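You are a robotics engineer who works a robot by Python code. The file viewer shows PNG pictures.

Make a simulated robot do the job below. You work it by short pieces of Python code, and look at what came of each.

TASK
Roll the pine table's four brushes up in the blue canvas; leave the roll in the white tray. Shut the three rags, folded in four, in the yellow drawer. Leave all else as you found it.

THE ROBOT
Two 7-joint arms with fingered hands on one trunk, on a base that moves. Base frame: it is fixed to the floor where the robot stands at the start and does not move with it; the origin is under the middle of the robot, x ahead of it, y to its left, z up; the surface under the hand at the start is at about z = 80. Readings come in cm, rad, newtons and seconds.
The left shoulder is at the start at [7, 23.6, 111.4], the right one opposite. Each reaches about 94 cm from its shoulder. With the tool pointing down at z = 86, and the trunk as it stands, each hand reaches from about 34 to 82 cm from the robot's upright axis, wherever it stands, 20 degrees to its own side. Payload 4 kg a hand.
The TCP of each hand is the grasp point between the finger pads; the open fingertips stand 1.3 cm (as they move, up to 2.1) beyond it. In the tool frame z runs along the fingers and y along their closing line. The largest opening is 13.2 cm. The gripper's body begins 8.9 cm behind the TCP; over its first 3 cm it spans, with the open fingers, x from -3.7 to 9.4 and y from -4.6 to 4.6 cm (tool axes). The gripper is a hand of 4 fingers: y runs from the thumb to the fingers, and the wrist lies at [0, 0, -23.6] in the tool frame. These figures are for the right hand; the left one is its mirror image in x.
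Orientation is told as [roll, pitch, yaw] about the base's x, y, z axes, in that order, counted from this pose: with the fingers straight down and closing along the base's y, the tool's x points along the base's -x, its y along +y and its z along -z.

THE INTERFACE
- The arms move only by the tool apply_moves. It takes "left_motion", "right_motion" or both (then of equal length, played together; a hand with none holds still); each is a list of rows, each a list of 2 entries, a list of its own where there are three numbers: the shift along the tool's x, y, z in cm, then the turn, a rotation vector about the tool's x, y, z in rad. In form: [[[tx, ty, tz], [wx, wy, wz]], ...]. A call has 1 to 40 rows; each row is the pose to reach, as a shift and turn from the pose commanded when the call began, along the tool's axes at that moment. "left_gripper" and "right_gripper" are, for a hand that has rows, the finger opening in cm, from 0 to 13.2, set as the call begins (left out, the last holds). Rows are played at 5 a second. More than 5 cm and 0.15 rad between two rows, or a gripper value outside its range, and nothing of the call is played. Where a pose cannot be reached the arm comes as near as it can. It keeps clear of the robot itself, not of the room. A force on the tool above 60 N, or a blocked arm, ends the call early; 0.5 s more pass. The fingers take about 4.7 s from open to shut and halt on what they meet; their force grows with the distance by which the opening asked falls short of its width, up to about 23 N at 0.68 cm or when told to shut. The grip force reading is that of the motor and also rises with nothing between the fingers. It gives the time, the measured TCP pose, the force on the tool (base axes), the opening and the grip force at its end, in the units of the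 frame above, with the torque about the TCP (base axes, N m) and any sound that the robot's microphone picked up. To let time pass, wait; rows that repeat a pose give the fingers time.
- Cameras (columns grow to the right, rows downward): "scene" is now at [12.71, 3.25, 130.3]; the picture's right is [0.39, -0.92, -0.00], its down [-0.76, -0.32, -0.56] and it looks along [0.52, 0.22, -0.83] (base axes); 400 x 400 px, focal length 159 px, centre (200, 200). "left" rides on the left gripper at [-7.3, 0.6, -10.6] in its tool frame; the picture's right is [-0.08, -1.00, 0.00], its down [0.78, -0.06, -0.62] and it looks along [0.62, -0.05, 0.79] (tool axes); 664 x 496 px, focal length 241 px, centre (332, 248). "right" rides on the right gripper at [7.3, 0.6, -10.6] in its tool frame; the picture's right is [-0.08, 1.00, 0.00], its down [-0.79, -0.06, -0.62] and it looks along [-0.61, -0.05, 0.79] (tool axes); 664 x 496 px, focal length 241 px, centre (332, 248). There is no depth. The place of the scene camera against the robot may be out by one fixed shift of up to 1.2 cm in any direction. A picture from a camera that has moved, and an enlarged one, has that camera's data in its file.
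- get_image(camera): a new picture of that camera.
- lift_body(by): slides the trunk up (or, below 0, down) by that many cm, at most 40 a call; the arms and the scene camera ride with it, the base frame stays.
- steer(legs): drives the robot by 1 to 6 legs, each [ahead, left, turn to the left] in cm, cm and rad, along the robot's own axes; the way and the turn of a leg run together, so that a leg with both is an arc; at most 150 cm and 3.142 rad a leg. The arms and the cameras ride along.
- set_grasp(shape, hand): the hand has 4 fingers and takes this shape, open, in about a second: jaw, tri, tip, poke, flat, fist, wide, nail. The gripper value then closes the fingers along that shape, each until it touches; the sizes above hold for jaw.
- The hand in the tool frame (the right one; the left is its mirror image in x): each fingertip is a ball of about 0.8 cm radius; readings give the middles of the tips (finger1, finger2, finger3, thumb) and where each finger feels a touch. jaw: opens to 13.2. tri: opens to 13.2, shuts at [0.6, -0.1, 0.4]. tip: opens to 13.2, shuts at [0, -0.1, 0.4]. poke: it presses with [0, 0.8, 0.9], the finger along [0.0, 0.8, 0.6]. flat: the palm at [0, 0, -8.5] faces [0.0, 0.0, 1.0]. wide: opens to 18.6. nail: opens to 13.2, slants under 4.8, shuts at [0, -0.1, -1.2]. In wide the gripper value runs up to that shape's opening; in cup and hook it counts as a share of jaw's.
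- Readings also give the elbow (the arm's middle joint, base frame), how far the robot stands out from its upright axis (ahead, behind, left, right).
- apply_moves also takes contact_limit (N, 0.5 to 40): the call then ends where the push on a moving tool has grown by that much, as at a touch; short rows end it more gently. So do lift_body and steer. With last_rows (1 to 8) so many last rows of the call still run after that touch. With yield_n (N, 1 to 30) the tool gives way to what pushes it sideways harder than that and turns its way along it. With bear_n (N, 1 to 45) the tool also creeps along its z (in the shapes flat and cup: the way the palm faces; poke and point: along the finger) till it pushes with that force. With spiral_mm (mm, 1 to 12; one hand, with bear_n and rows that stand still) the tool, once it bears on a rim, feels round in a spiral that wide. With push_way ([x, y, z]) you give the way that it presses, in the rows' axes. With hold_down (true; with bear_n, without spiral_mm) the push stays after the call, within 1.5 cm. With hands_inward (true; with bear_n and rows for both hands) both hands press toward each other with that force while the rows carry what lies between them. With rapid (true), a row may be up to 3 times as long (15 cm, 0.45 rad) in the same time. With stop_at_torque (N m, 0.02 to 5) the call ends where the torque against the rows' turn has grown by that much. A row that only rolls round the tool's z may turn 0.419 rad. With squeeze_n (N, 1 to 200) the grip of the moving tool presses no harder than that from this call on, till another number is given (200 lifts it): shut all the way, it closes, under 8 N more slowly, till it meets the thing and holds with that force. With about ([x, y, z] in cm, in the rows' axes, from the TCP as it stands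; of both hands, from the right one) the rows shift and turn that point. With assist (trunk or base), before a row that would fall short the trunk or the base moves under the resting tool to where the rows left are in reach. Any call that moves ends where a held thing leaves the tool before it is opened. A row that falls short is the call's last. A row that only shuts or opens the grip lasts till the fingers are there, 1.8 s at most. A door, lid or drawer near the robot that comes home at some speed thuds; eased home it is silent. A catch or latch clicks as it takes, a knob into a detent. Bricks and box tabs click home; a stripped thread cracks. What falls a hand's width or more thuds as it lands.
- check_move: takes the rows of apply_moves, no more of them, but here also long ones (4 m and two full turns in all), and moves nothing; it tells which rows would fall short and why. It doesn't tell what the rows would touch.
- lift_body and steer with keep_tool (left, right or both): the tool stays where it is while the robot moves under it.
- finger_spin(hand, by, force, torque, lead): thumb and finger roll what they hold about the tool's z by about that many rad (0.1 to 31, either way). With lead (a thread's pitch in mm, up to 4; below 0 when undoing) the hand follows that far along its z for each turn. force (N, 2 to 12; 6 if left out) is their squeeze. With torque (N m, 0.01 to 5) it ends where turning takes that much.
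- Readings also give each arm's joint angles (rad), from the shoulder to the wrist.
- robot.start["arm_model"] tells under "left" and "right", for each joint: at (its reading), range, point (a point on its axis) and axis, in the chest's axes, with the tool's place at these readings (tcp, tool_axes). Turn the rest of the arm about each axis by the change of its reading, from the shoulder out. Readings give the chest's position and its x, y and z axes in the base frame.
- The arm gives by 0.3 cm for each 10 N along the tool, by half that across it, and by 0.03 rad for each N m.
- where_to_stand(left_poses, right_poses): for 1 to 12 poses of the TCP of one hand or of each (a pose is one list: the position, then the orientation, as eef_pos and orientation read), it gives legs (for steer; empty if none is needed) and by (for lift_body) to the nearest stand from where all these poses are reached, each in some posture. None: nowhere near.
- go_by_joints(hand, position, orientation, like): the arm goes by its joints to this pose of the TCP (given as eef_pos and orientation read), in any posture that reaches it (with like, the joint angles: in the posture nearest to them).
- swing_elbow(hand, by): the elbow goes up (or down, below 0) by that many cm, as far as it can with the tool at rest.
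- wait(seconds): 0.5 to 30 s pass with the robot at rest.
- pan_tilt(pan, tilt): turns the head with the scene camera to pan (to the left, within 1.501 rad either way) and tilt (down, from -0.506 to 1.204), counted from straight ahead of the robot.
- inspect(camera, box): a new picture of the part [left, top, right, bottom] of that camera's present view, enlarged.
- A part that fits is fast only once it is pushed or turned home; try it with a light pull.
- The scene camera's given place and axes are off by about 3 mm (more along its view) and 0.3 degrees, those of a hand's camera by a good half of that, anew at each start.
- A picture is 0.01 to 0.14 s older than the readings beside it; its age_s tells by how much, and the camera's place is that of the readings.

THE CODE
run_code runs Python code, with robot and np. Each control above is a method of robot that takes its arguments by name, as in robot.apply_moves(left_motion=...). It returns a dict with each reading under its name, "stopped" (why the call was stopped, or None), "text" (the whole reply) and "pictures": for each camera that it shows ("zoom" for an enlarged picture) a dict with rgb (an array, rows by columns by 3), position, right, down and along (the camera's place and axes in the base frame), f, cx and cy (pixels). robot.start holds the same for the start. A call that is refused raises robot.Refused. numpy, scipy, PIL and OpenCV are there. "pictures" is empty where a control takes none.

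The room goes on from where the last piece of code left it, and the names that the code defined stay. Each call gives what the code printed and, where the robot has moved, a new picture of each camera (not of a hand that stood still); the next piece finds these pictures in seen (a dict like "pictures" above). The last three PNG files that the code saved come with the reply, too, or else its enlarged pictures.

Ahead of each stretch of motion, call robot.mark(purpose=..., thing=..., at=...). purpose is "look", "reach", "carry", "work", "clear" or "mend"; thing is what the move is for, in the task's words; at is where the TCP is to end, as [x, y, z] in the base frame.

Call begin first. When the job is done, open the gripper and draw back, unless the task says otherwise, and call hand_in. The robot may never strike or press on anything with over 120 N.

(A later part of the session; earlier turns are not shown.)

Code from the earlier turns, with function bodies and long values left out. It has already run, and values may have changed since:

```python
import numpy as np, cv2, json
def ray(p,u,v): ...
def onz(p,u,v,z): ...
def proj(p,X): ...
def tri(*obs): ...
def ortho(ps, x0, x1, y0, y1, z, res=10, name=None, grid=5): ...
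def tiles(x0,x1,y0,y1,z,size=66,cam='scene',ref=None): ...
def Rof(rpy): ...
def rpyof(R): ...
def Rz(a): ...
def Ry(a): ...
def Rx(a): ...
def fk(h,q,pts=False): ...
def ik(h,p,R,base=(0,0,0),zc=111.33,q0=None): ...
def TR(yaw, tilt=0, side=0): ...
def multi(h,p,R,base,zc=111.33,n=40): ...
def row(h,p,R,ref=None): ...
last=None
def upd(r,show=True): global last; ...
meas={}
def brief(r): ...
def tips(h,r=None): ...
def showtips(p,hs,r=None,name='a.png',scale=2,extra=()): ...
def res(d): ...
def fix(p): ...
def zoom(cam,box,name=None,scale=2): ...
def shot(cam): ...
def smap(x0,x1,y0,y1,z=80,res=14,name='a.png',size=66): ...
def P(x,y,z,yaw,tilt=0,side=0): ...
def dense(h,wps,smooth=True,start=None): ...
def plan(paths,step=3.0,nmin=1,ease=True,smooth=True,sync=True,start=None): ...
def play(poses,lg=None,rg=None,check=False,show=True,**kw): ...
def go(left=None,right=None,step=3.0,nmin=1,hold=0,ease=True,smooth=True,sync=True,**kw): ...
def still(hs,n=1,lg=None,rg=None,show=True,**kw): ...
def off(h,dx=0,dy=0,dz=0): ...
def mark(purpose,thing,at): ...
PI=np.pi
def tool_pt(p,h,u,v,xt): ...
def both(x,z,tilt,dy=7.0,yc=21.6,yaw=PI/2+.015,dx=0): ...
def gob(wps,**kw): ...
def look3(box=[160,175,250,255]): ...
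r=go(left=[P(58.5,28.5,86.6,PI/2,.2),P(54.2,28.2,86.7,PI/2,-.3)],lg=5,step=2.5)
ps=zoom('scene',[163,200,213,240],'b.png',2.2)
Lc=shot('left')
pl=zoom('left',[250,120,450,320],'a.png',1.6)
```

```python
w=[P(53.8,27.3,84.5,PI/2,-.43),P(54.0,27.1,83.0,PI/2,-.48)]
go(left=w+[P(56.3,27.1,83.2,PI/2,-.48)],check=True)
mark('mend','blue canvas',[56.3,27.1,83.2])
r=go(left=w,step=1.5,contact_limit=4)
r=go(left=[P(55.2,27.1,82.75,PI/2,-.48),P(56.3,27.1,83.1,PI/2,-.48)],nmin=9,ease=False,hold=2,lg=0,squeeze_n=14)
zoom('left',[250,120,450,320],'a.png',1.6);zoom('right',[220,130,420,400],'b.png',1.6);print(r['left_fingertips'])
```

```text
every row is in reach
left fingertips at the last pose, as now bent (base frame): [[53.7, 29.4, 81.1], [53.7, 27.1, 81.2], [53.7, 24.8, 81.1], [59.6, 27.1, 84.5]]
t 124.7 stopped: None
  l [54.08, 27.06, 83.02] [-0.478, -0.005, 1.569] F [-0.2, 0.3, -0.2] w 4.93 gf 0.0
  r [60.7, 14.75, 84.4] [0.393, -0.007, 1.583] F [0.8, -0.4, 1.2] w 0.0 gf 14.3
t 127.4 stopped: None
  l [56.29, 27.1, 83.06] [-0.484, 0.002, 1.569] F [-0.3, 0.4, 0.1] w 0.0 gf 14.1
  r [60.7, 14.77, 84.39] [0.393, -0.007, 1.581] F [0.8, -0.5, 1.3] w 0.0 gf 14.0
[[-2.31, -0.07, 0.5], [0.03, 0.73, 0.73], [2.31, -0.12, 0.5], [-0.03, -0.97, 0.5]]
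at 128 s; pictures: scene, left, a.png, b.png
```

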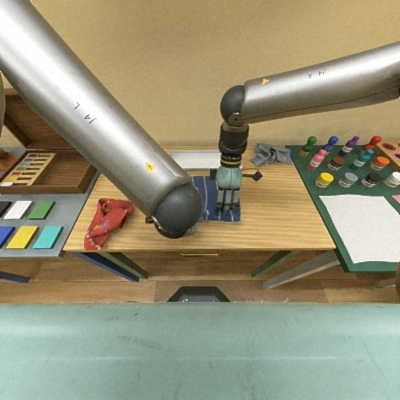

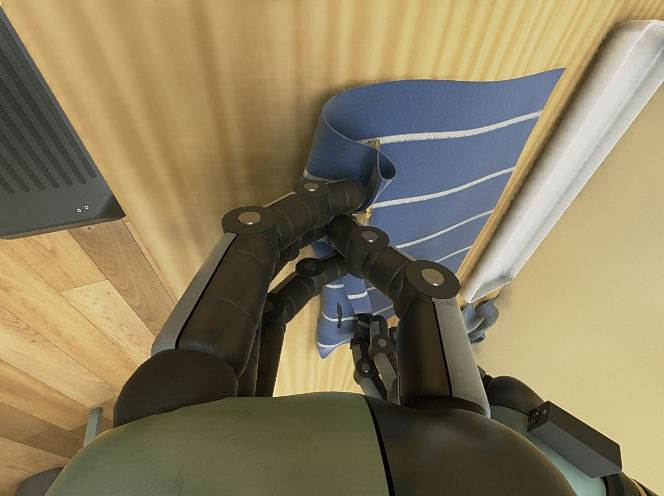

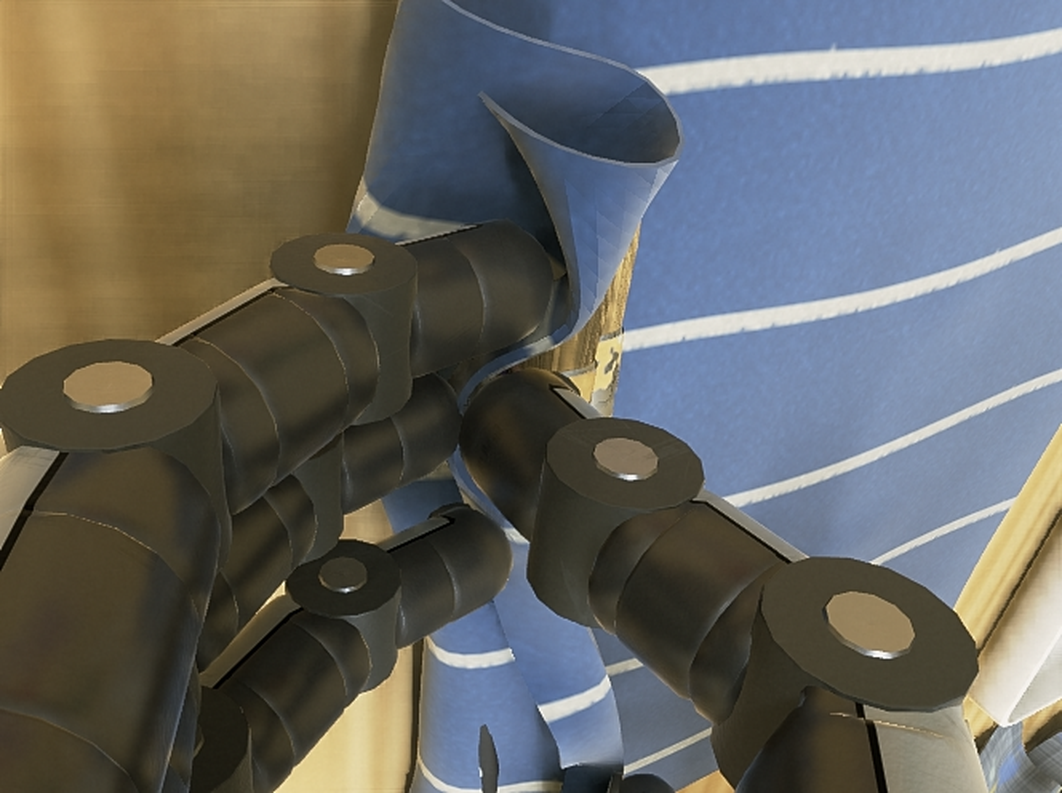

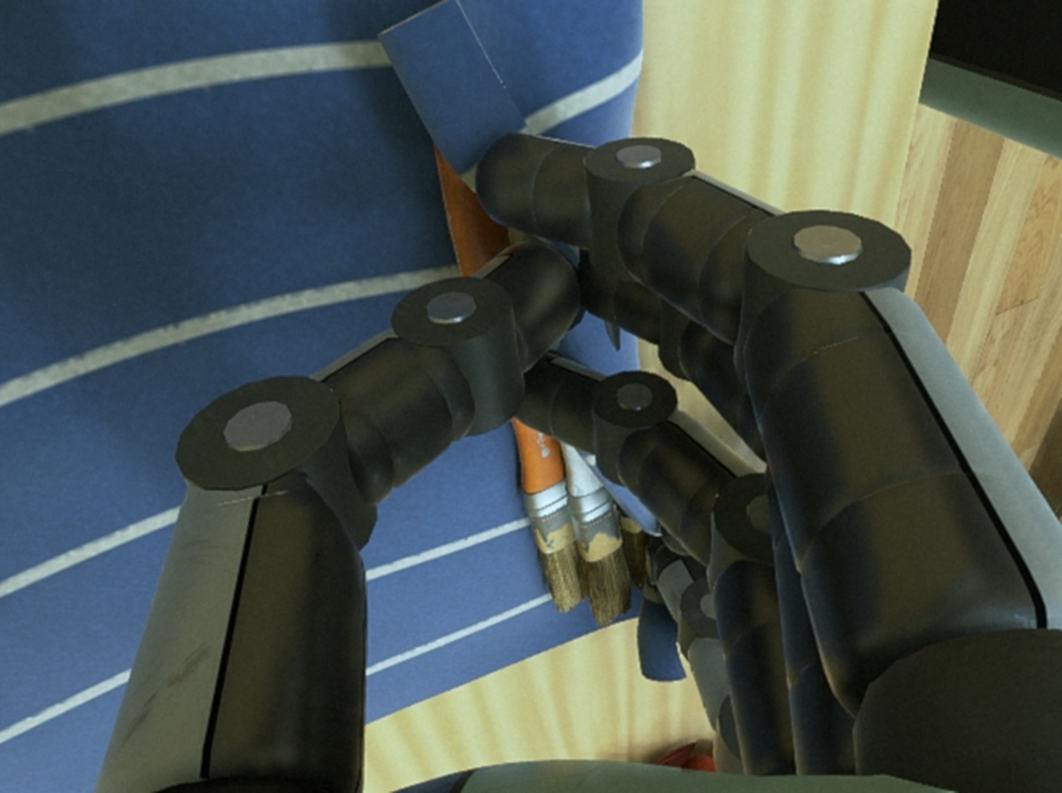

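```python
mark('work','blue canvas',[61.8,27.5,85])
r=go(left=[P(57.6,27.3,84.2,PI/2,-.1),P(59.8,27.5,85.4,PI/2,.25),P(61.8,27.5,85.2,PI/2,.45)],
     right=[P(60.6,14.9,84.6,PI/2,.4),P(60.9,15,85.7,PI/2,.42),P(62.5,15,85.4,PI/2,.45)],step=2)
look3()
```

```text
t 131.5 stopped: None
  l [61.79, 27.49, 85.18] [0.448, -0.002, 1.567] F [0.1, -0.4, -0.2] w 0.0 gf 14.5
  r [62.53, 15.04, 85.34] [0.459, 0.002, 1.574] F [0.9, -0.8, 1.6] w 0.0 gf 13.6
at 132 s; pictures: scene, right, left, a.png, b.png, c.png
```

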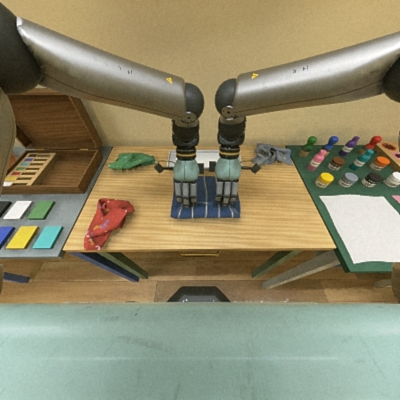

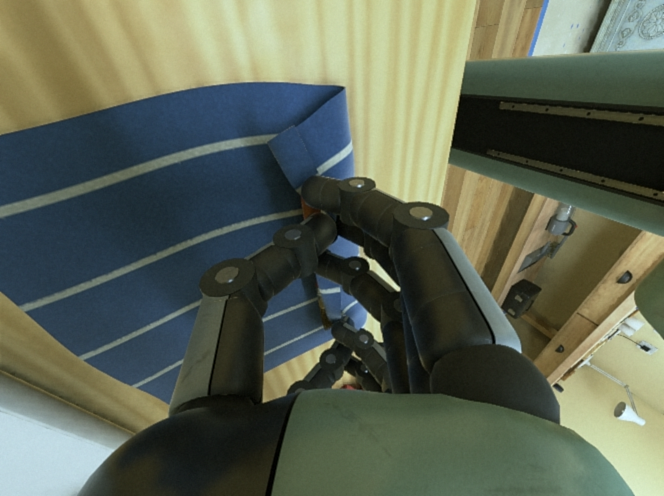

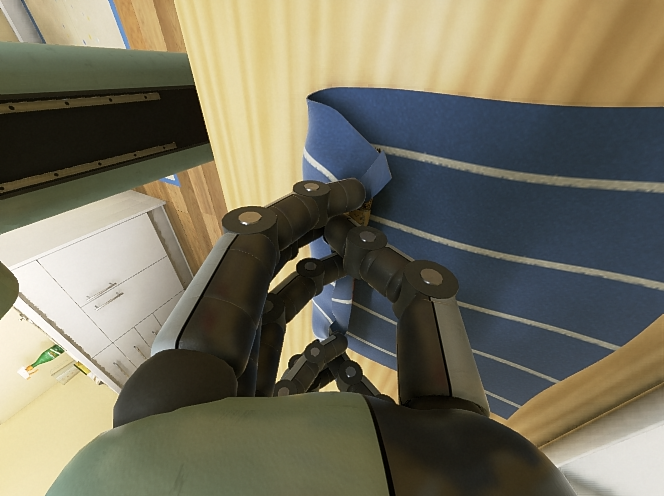

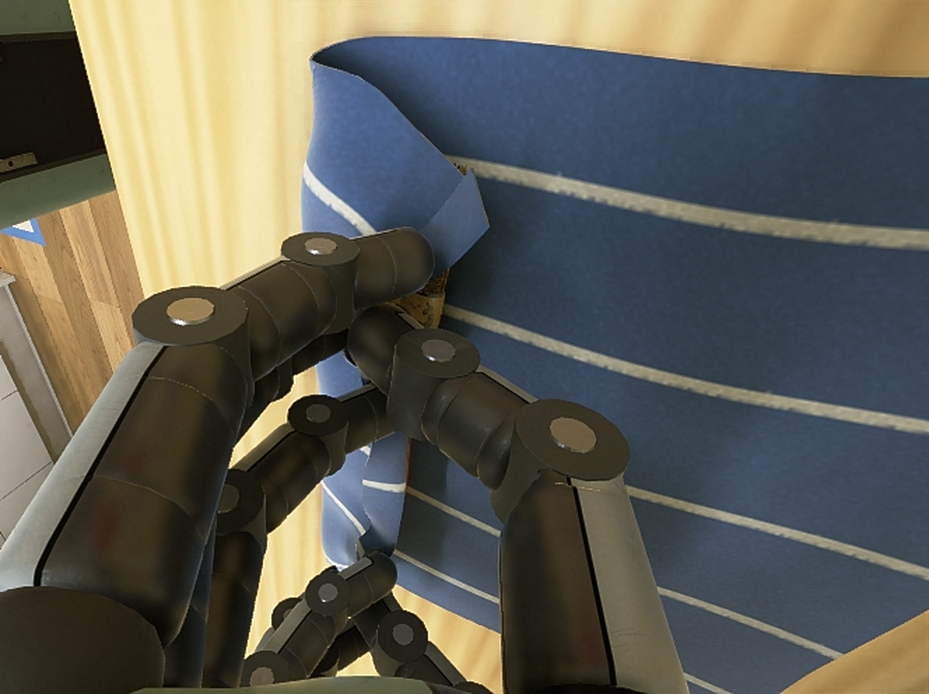

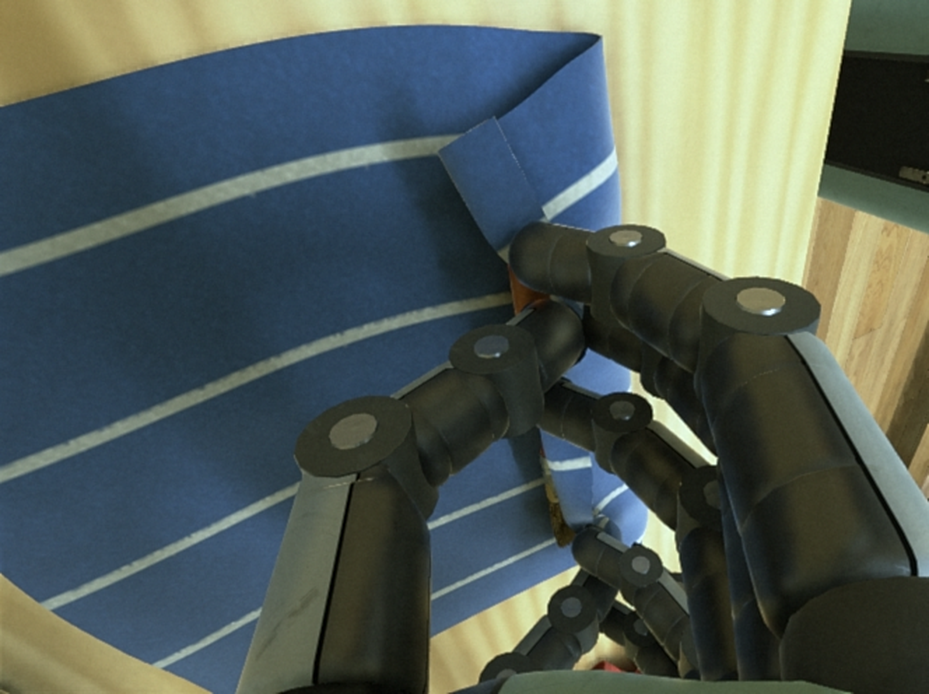

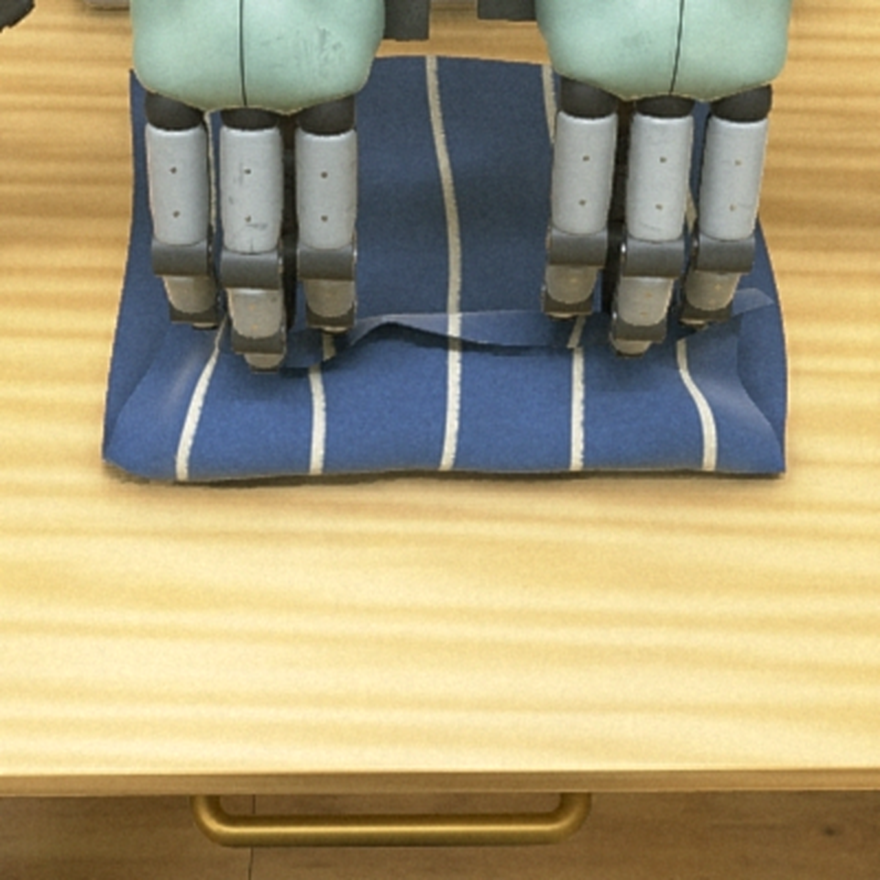

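```python
mark('work','blue canvas',[63.3,27.6,83.5])
r=go(left=P(63.3,27.7,83.5,PI/2,.45),right=P(63.9,15,83.5,PI/2,.45),step=.9,ease=False,show=False)
mark('reach','brushes in the canvas',[61.5,15.3,84])
r=go(right=[P(64.2,15,83.9,PI/2,.35),P(62,15.3,84.3,PI/2,0)],rg=6.5,nmin=11,ease=False)
look3()
```

```text
t 136.0 stopped: None
  l [63.29, 27.7, 83.51] [0.448, -0.002, 1.576] F [0.2, -0.4, 0.0] w 0.0 gf 14.2
  r [62.02, 15.17, 84.3] [0.0, -0.009, 1.574] F [0.2, -0.1, -0.6] w 6.49 gf 0.1
at 136 s; pictures: scene, right, left, a.png, b.png, c.png
```

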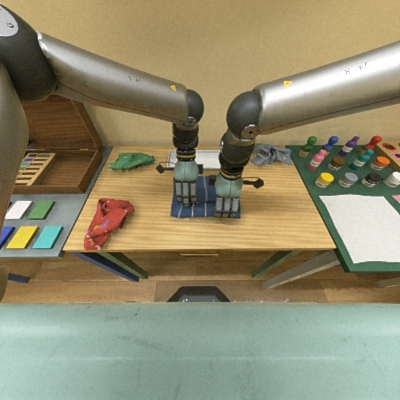

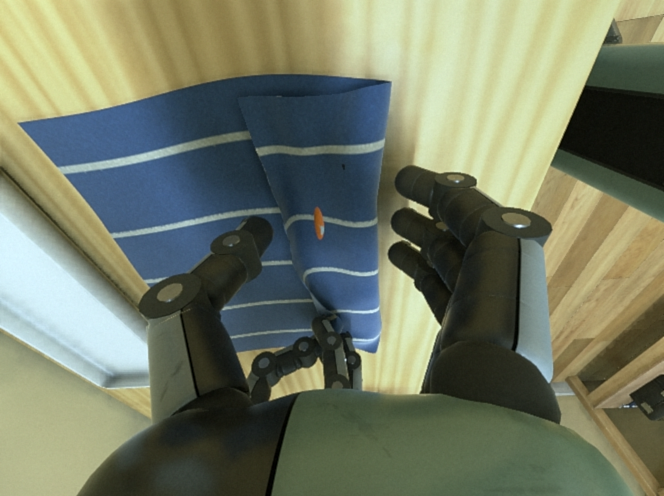

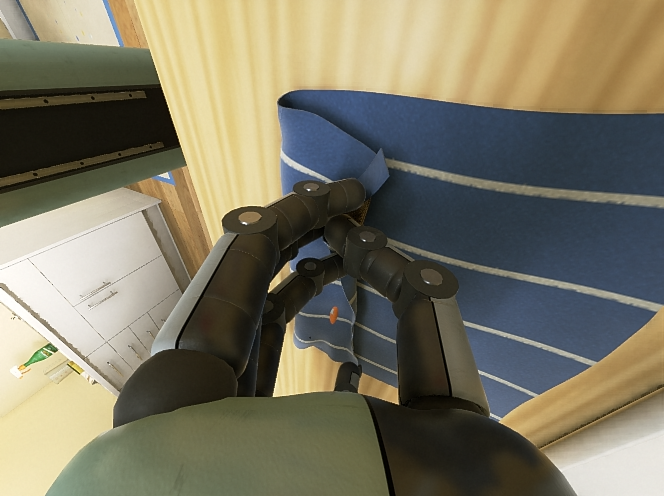

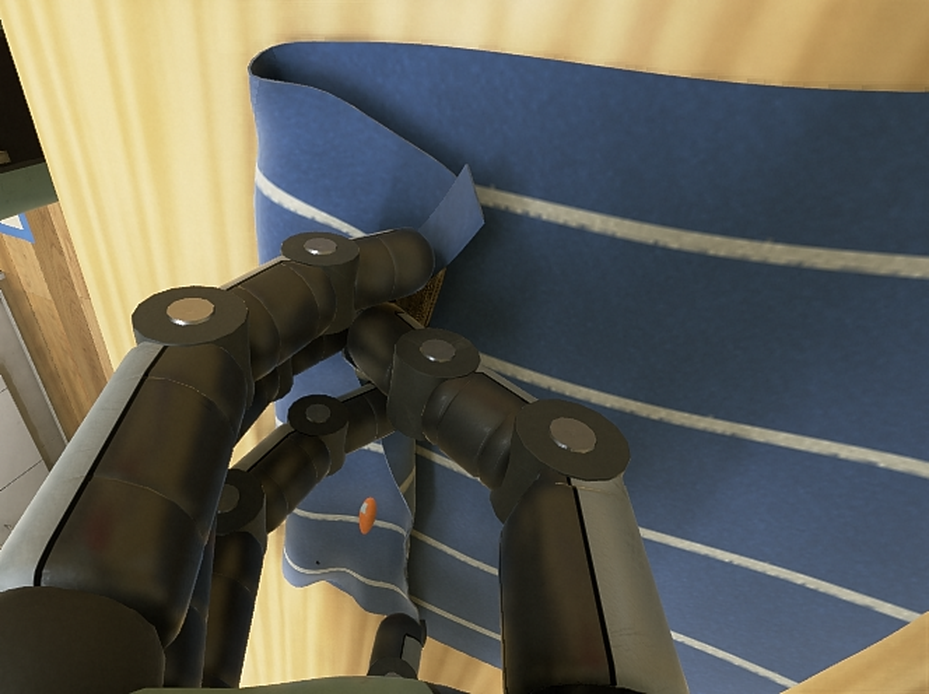

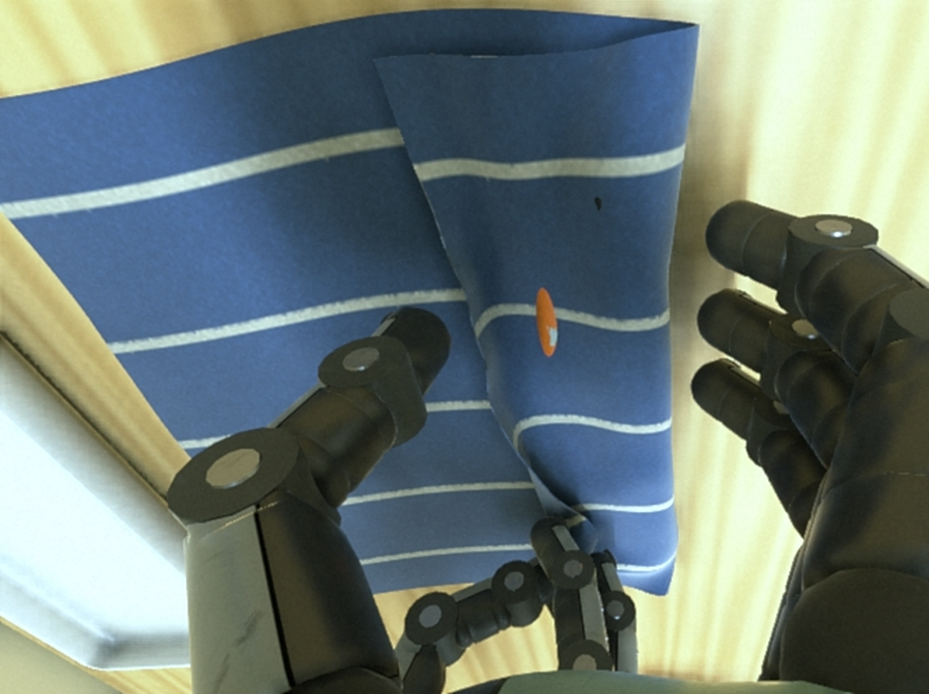

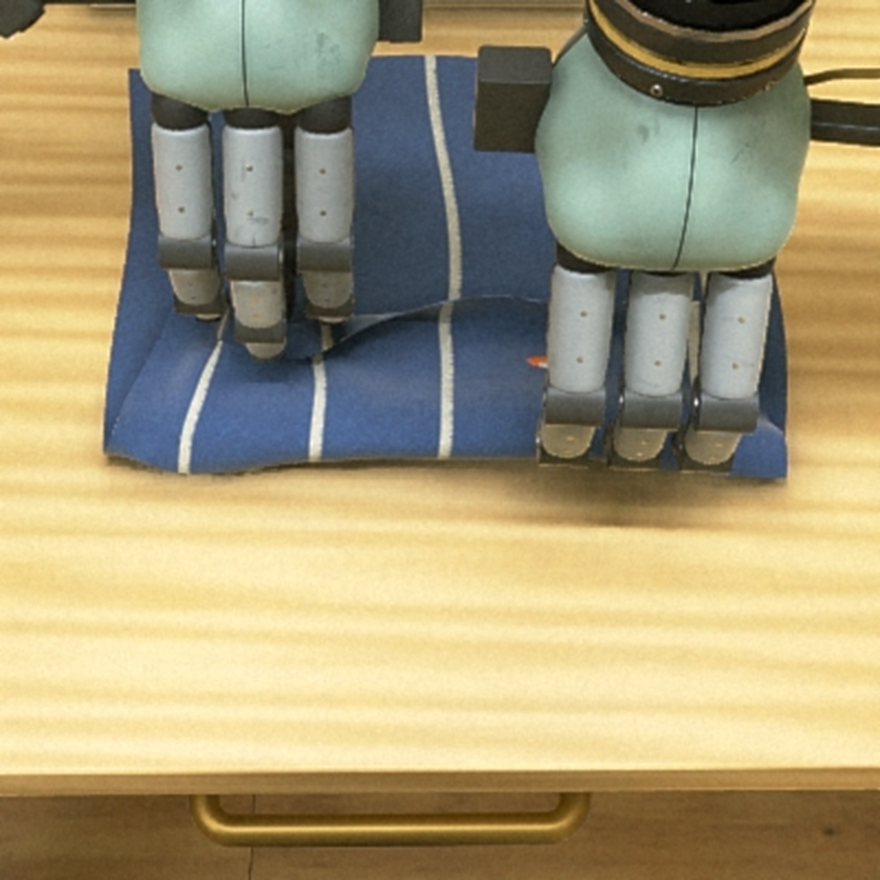

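```python
mark('reach','brushes in the canvas',[61.5,27.6,84.3])
r=go(left=[P(64.0,27.7,83.8,PI/2,.35),P(62,27.6,84.3,PI/2,0)],lg=6.5,nmin=11,ease=False)
look3()
Lc=shot('left');Rc=shot('right')
a=ortho([Lc],54,72,18,38,80.8,res=30,name='a.png');b=ortho([Rc],54,72,5,25,80.8,res=30,name='b.png')
```

```text
t 138.6 stopped: None
  l [62.01, 27.68, 84.35] [0.006, 0.007, 1.567] F [0.1, 0.2, 0.0] w 6.46 gf 0.0
  r [61.99, 15.15, 84.33] [0.0, -0.009, 1.574] F [0.1, 0.1, -0.4] w 6.49 gf 0.0
at 139 s; pictures: scene, left, c.png, a.png, b.png
```

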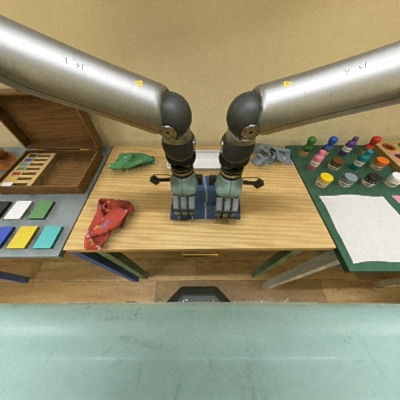

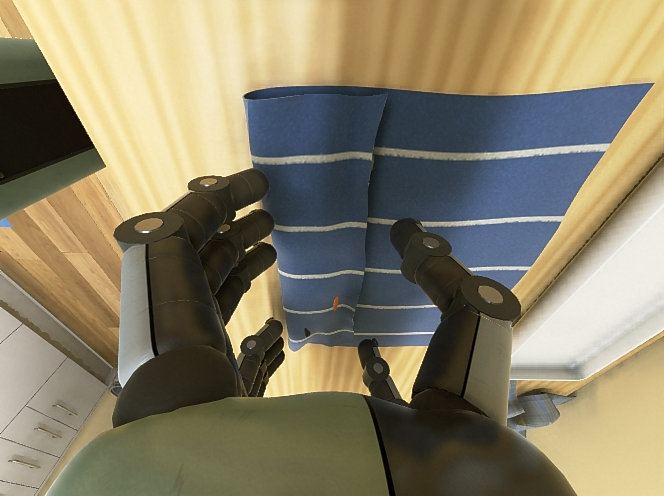

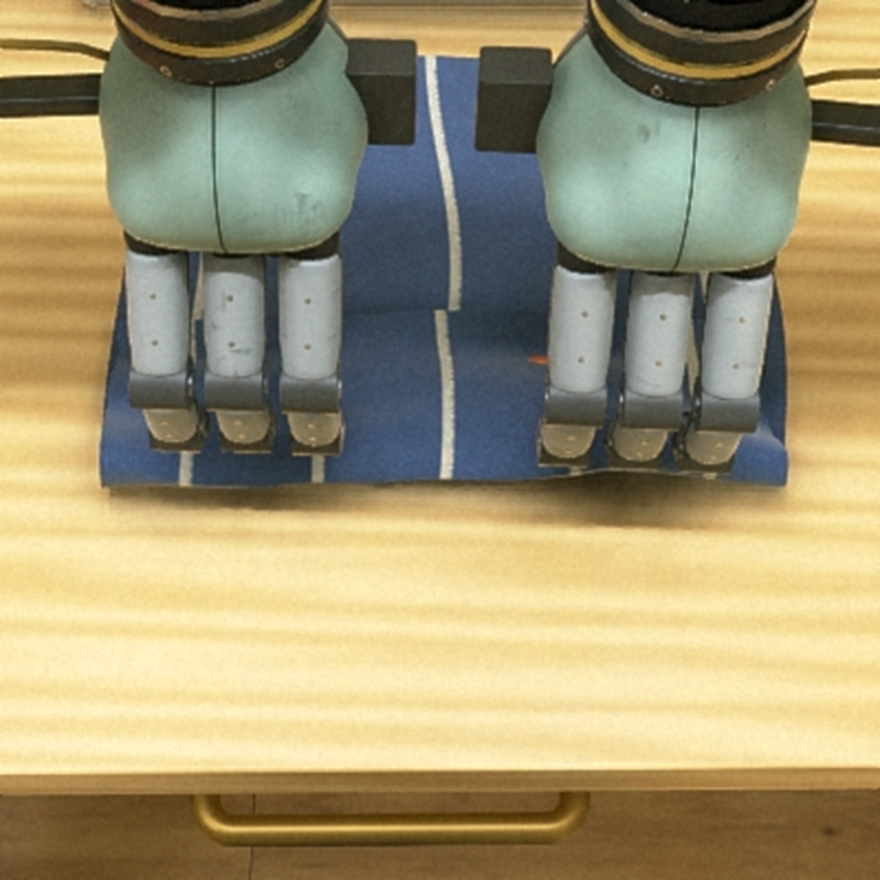

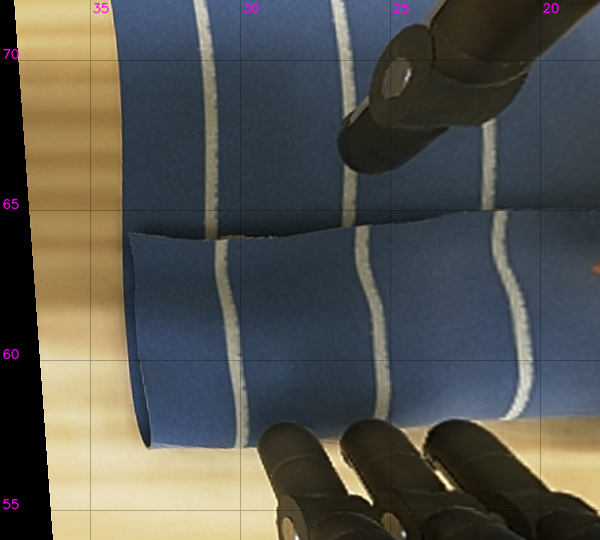

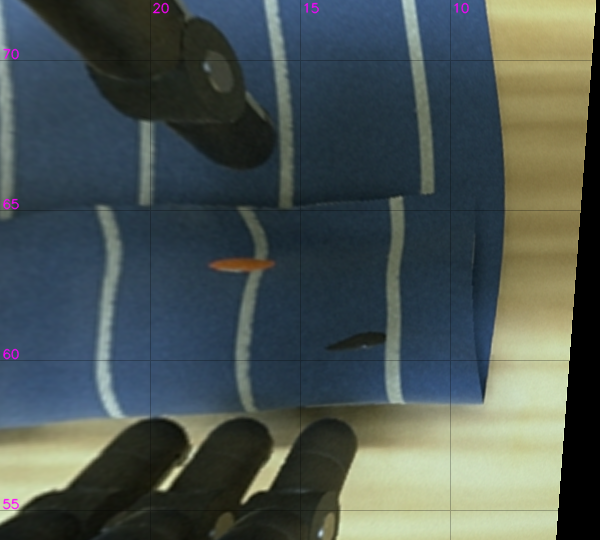

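```python
YW=PI/2+.04
def bb(xl,xr,z,t,yl=27.7,yr=15.4): return P(xl,yl,z,YW,t),P(xr,yr,z,YW,t)
mark('reach','brushes in the canvas',[62,27.7,81.6])
r=gob([bb(60.4,61.2,83.8,-.15),bb(60.3,61.1,82.45,-.22)],lg=7,rg=7,step=1.3,squeeze_n=5,show=False)
r=gob([bb(61.7,62.4,82.35,-.16)],lg=5,rg=5,nmin=4,ease=False,show=False)
r=gob([bb(62.1,62.7,81.6,0)],nmin=4,ease=False)
look3()
```

```text
t 142.8 stopped: None
  l [62.1, 27.64, 81.74] [-0.002, -0.002, 1.607] F [0.2, 0.7, 2.9] w 5.0 gf 0.1
  r [62.68, 15.44, 81.59] [-0.002, 0.0, 1.613] F [-0.1, 0.0, -0.6] w 4.96 gf 0.1
at 143 s; pictures: scene, right, left, a.png, b.png, c.png
```

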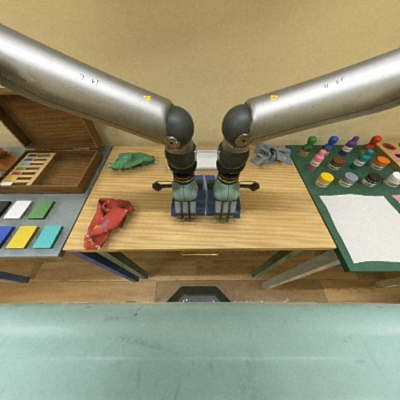

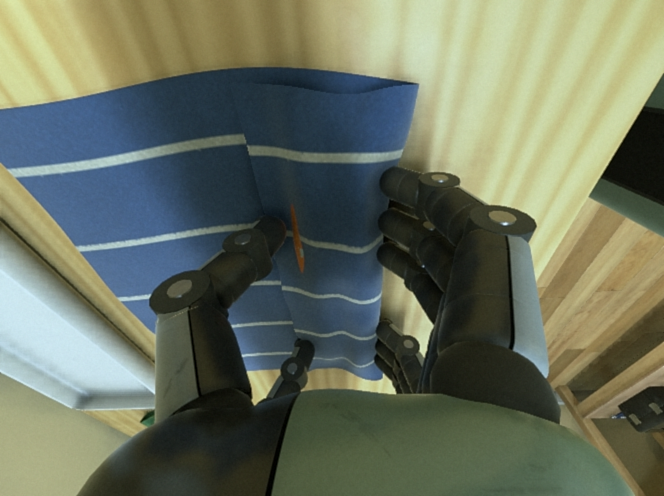

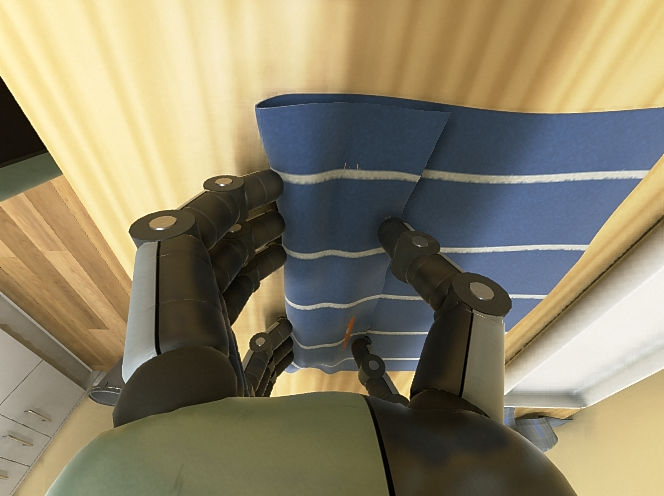

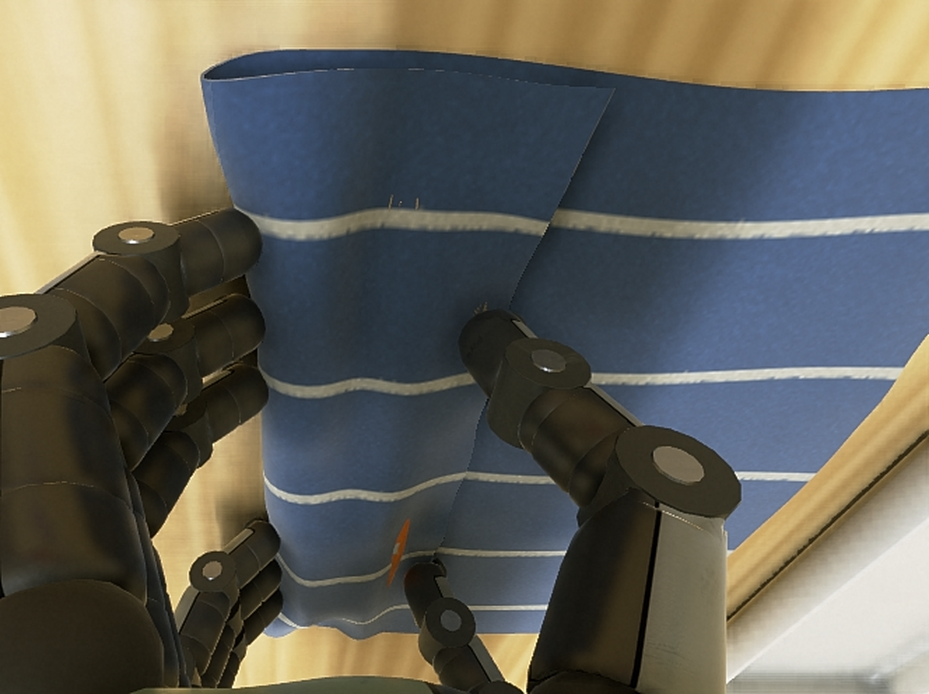

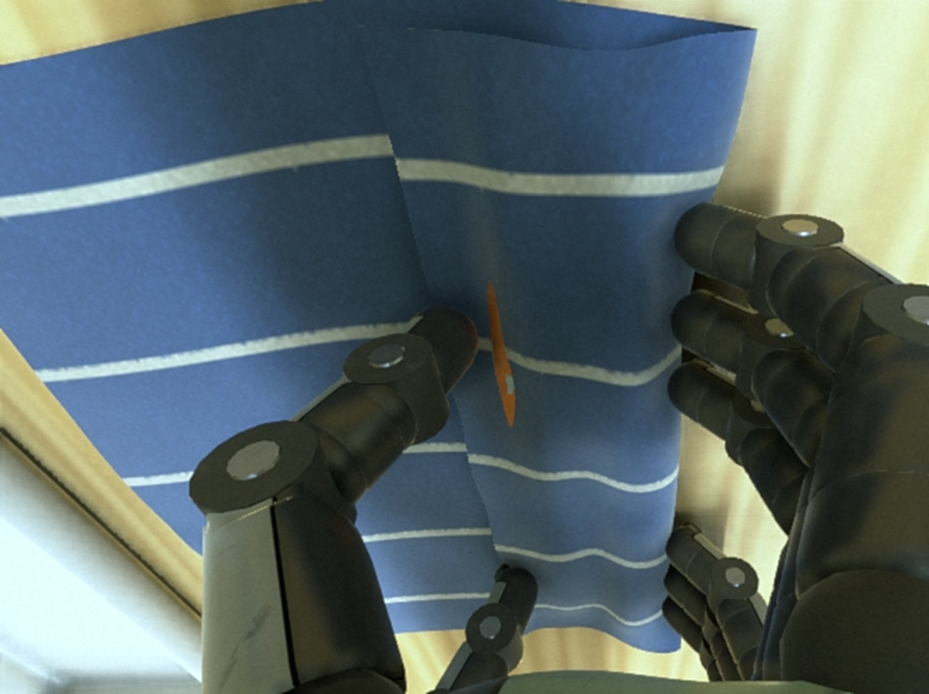

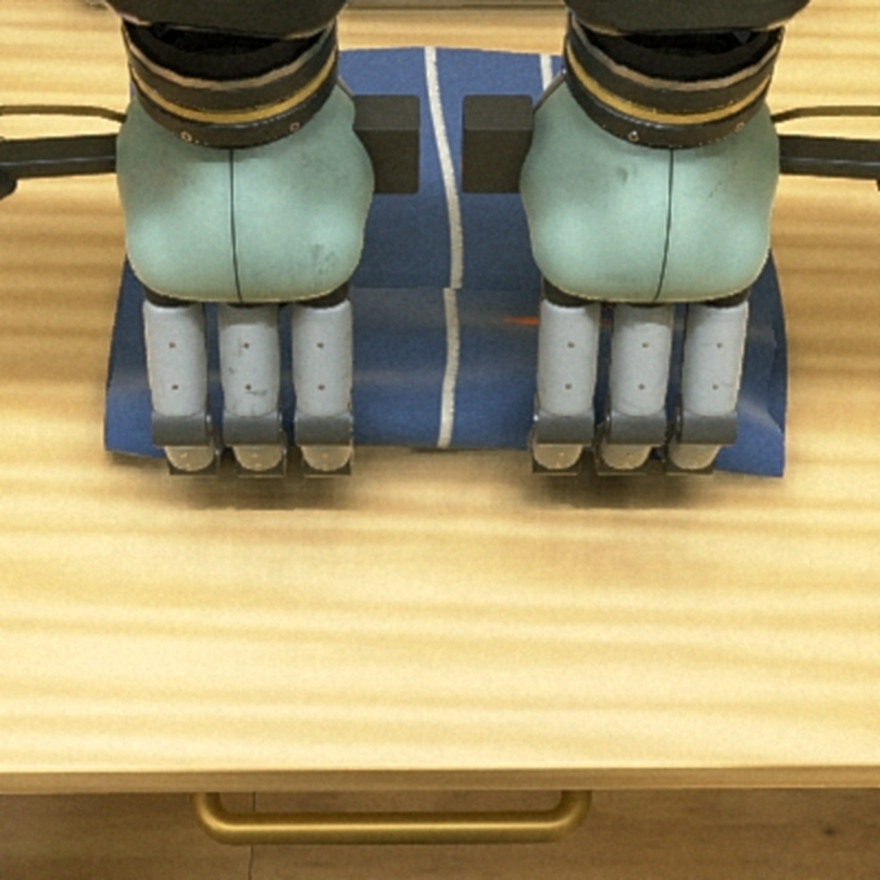

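```python
r=go(left=[P(62.4,27.6,81.9,YW,0),P(62.7,27.6,81.5,YW,0.01)],right=[P(62.7,15.4,81.55,YW,0),P(62.7,15.4,81.47,YW,0.01)],lg=5.9,nmin=3,ease=False)
r=still(['left','right'],7,lg=1.5,rg=1.5,squeeze_n=5)
look3();print(r['left_fingertips'],r['right_fingertips'])
```

```text
t 144.0 stopped: None
  l [62.65, 27.62, 81.4] [0.012, -0.002, 1.616] F [-0.6, 0.2, 0.8] w 5.92 gf 0.1
  r [62.75, 15.38, 81.5] [0.011, 0.0, 1.613] F [-0.1, 0.0, -0.5] w 4.96 gf 0.0
t 146.3 stopped: None
  l [62.83, 27.64, 81.66] [0.002, 0.0, 1.618] F [2.3, 0.0, 7.4] w 3.13 gf 4.5
  r [62.78, 15.38, 81.56] [0.016, -0.002, 1.613] F [1.0, 0.2, 3.0] w 2.28 gf 5.2
   | left_touch: [-, [0.06, 1.36, 0.82], [2.31, 1.5, 0.88], [0.01, -2.39, 1.21]]
   | right_touch: [-, -, -, [-0.01, -1.49, 0.85]]
[[-2.31, 2.06, 0.51], [0.01, 2.11, 0.55], [2.29, 2.15, 0.48], [-0.02, -2.69, 0.27]] [[2.32, 1.81, 0.39], [0.0, 1.82, 0.46], [-2.34, 1.74, 0.41], [0.01, -1.94, 0.21]]
at 146 s; pictures: scene, right, left, a.png, b.png, c.png
```

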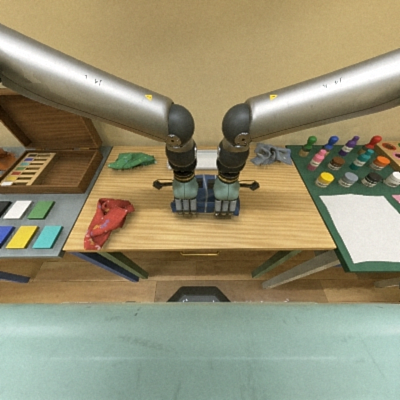

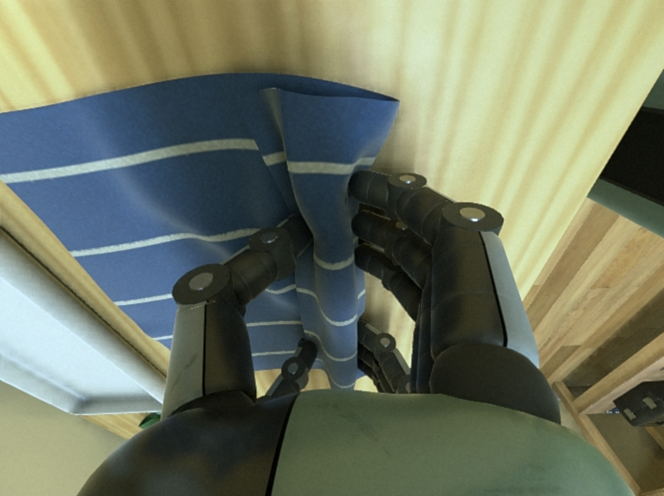

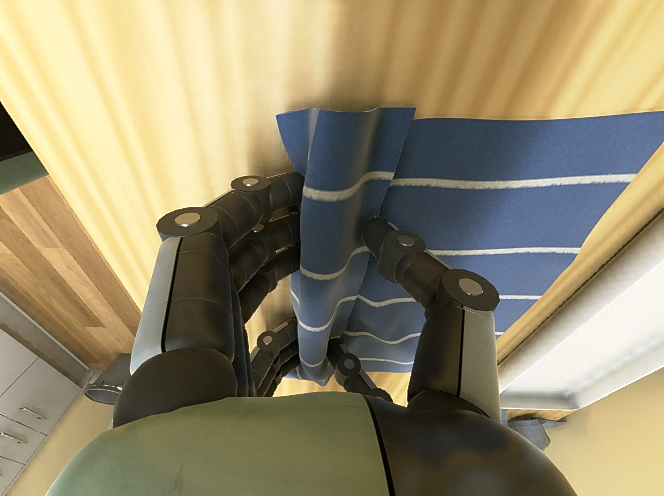

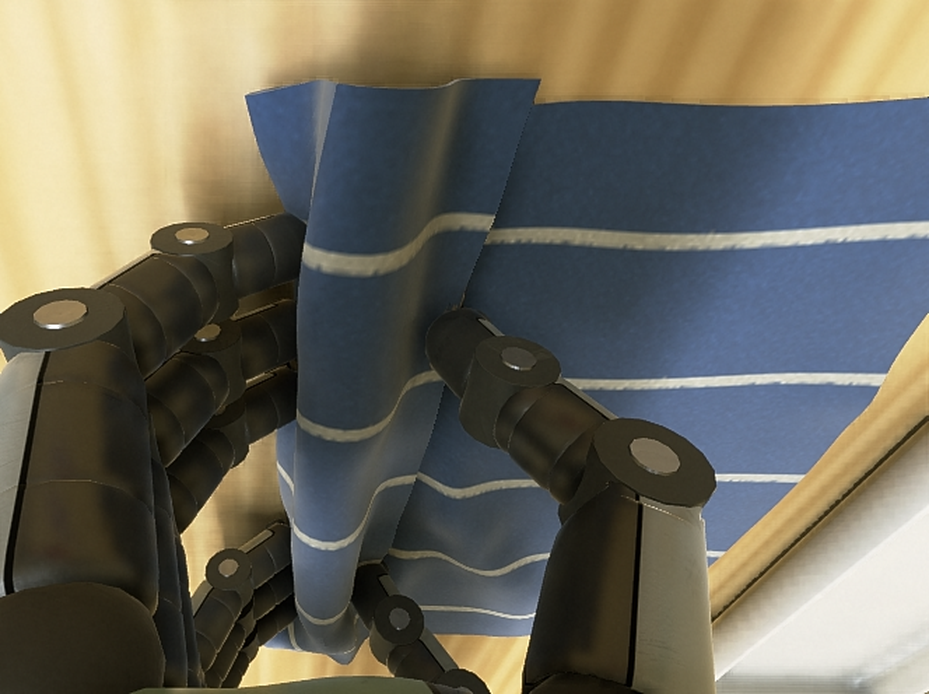

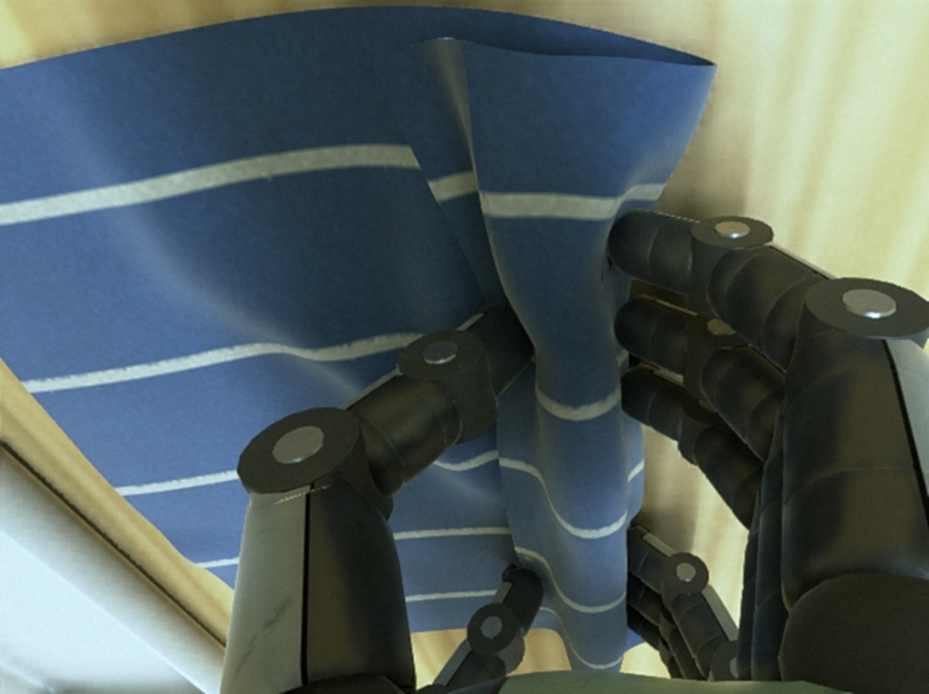

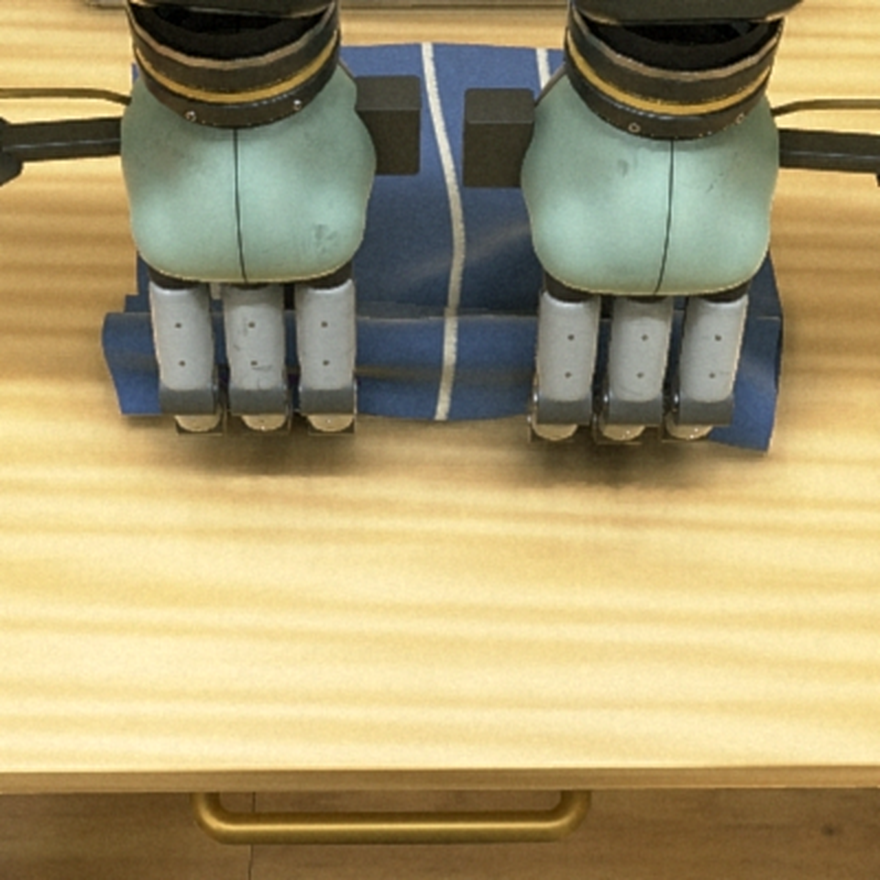

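```python
def rollpath(h,t1,dx,dz,n=6,idx=3):
    p0,R=meas[h];tp=np.array(last[h+'_fingertips'][idx]);c=p0+R@tp;out=[]
    for s in np.linspace(0,1,n+1)[1:]:
        Rn=Ry(t1*s)@R;out.append((c+np.array([dx*s,0,dz*s])-Rn@tp,Rn))
    return out
wl,wr=rollpath('left',.9,-4.6,0.0),rollpath('right',.9,-4.0,0.0)
go(left=wl,right=wr,check=True)
mark('work','brushes in the canvas',wl[-1][0])
r=go(left=wl,right=wr,step=2.2)
look3();print(r['left_fingertips'],r['right_fingertips'])
```

```text
left hand would fall short: row 10, 11 (row 10: the arm would meet the other arm; short by 0.4 cm and 0.105 rad; another posture of the arm reaches the last pose; with assist the robot looks for a place from which the rows are in reach)
left fingertips at the last pose, as now bent (base frame): [[57.6, 29.9, 84.8], [57.6, 27.6, 84.7], [57.6, 25.3, 84.7], [60.7, 27.8, 81.1]]
right fingertips at the last pose, as now bent (base frame): [[58.3, 13.0, 84.0], [58.2, 15.3, 84.0], [58.1, 17.6, 84.1], [60.7, 15.5, 81.3]]
t 149.8 stopped: stopped in row 12 (left hand): the held thing left the tool; the commanded pose is now the measured one
  l [59.74, 27.64, 83.21] [0.763, -0.028, 1.6] F [0.6, -0.5, 0.6] w 2.04 gf 4.2
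  r [60.06, 15.41, 82.74] [0.784, -0.028, 1.597] F [2.0, -1.1, 3.7] w 1.29 gf 0.1
   | left_touch: [-, -, -, [0.4, -2.21, 1.32]]
   | left hand out of reach, approached as far as the arm can: row 12 (row 12: the arm would meet the other arm; short by 0.2 cm and 0.052 rad)
   | stopped in row 12 (left hand): the held thing left the tool; the commanded pose is now the measured one
[[-2.3, 1.66, 0.48], [0.03, 1.59, 0.46], [2.33, 1.6, 0.45], [-0.06, -1.86, 0.25]] [[2.38, 1.41, 0.48], [0.03, 1.44, 0.53], [-2.32, 1.37, 0.45], [0.04, -1.49, 0.3]]
at 151 s; pictures: scene, right, left, a.png, b.png, c.png
```

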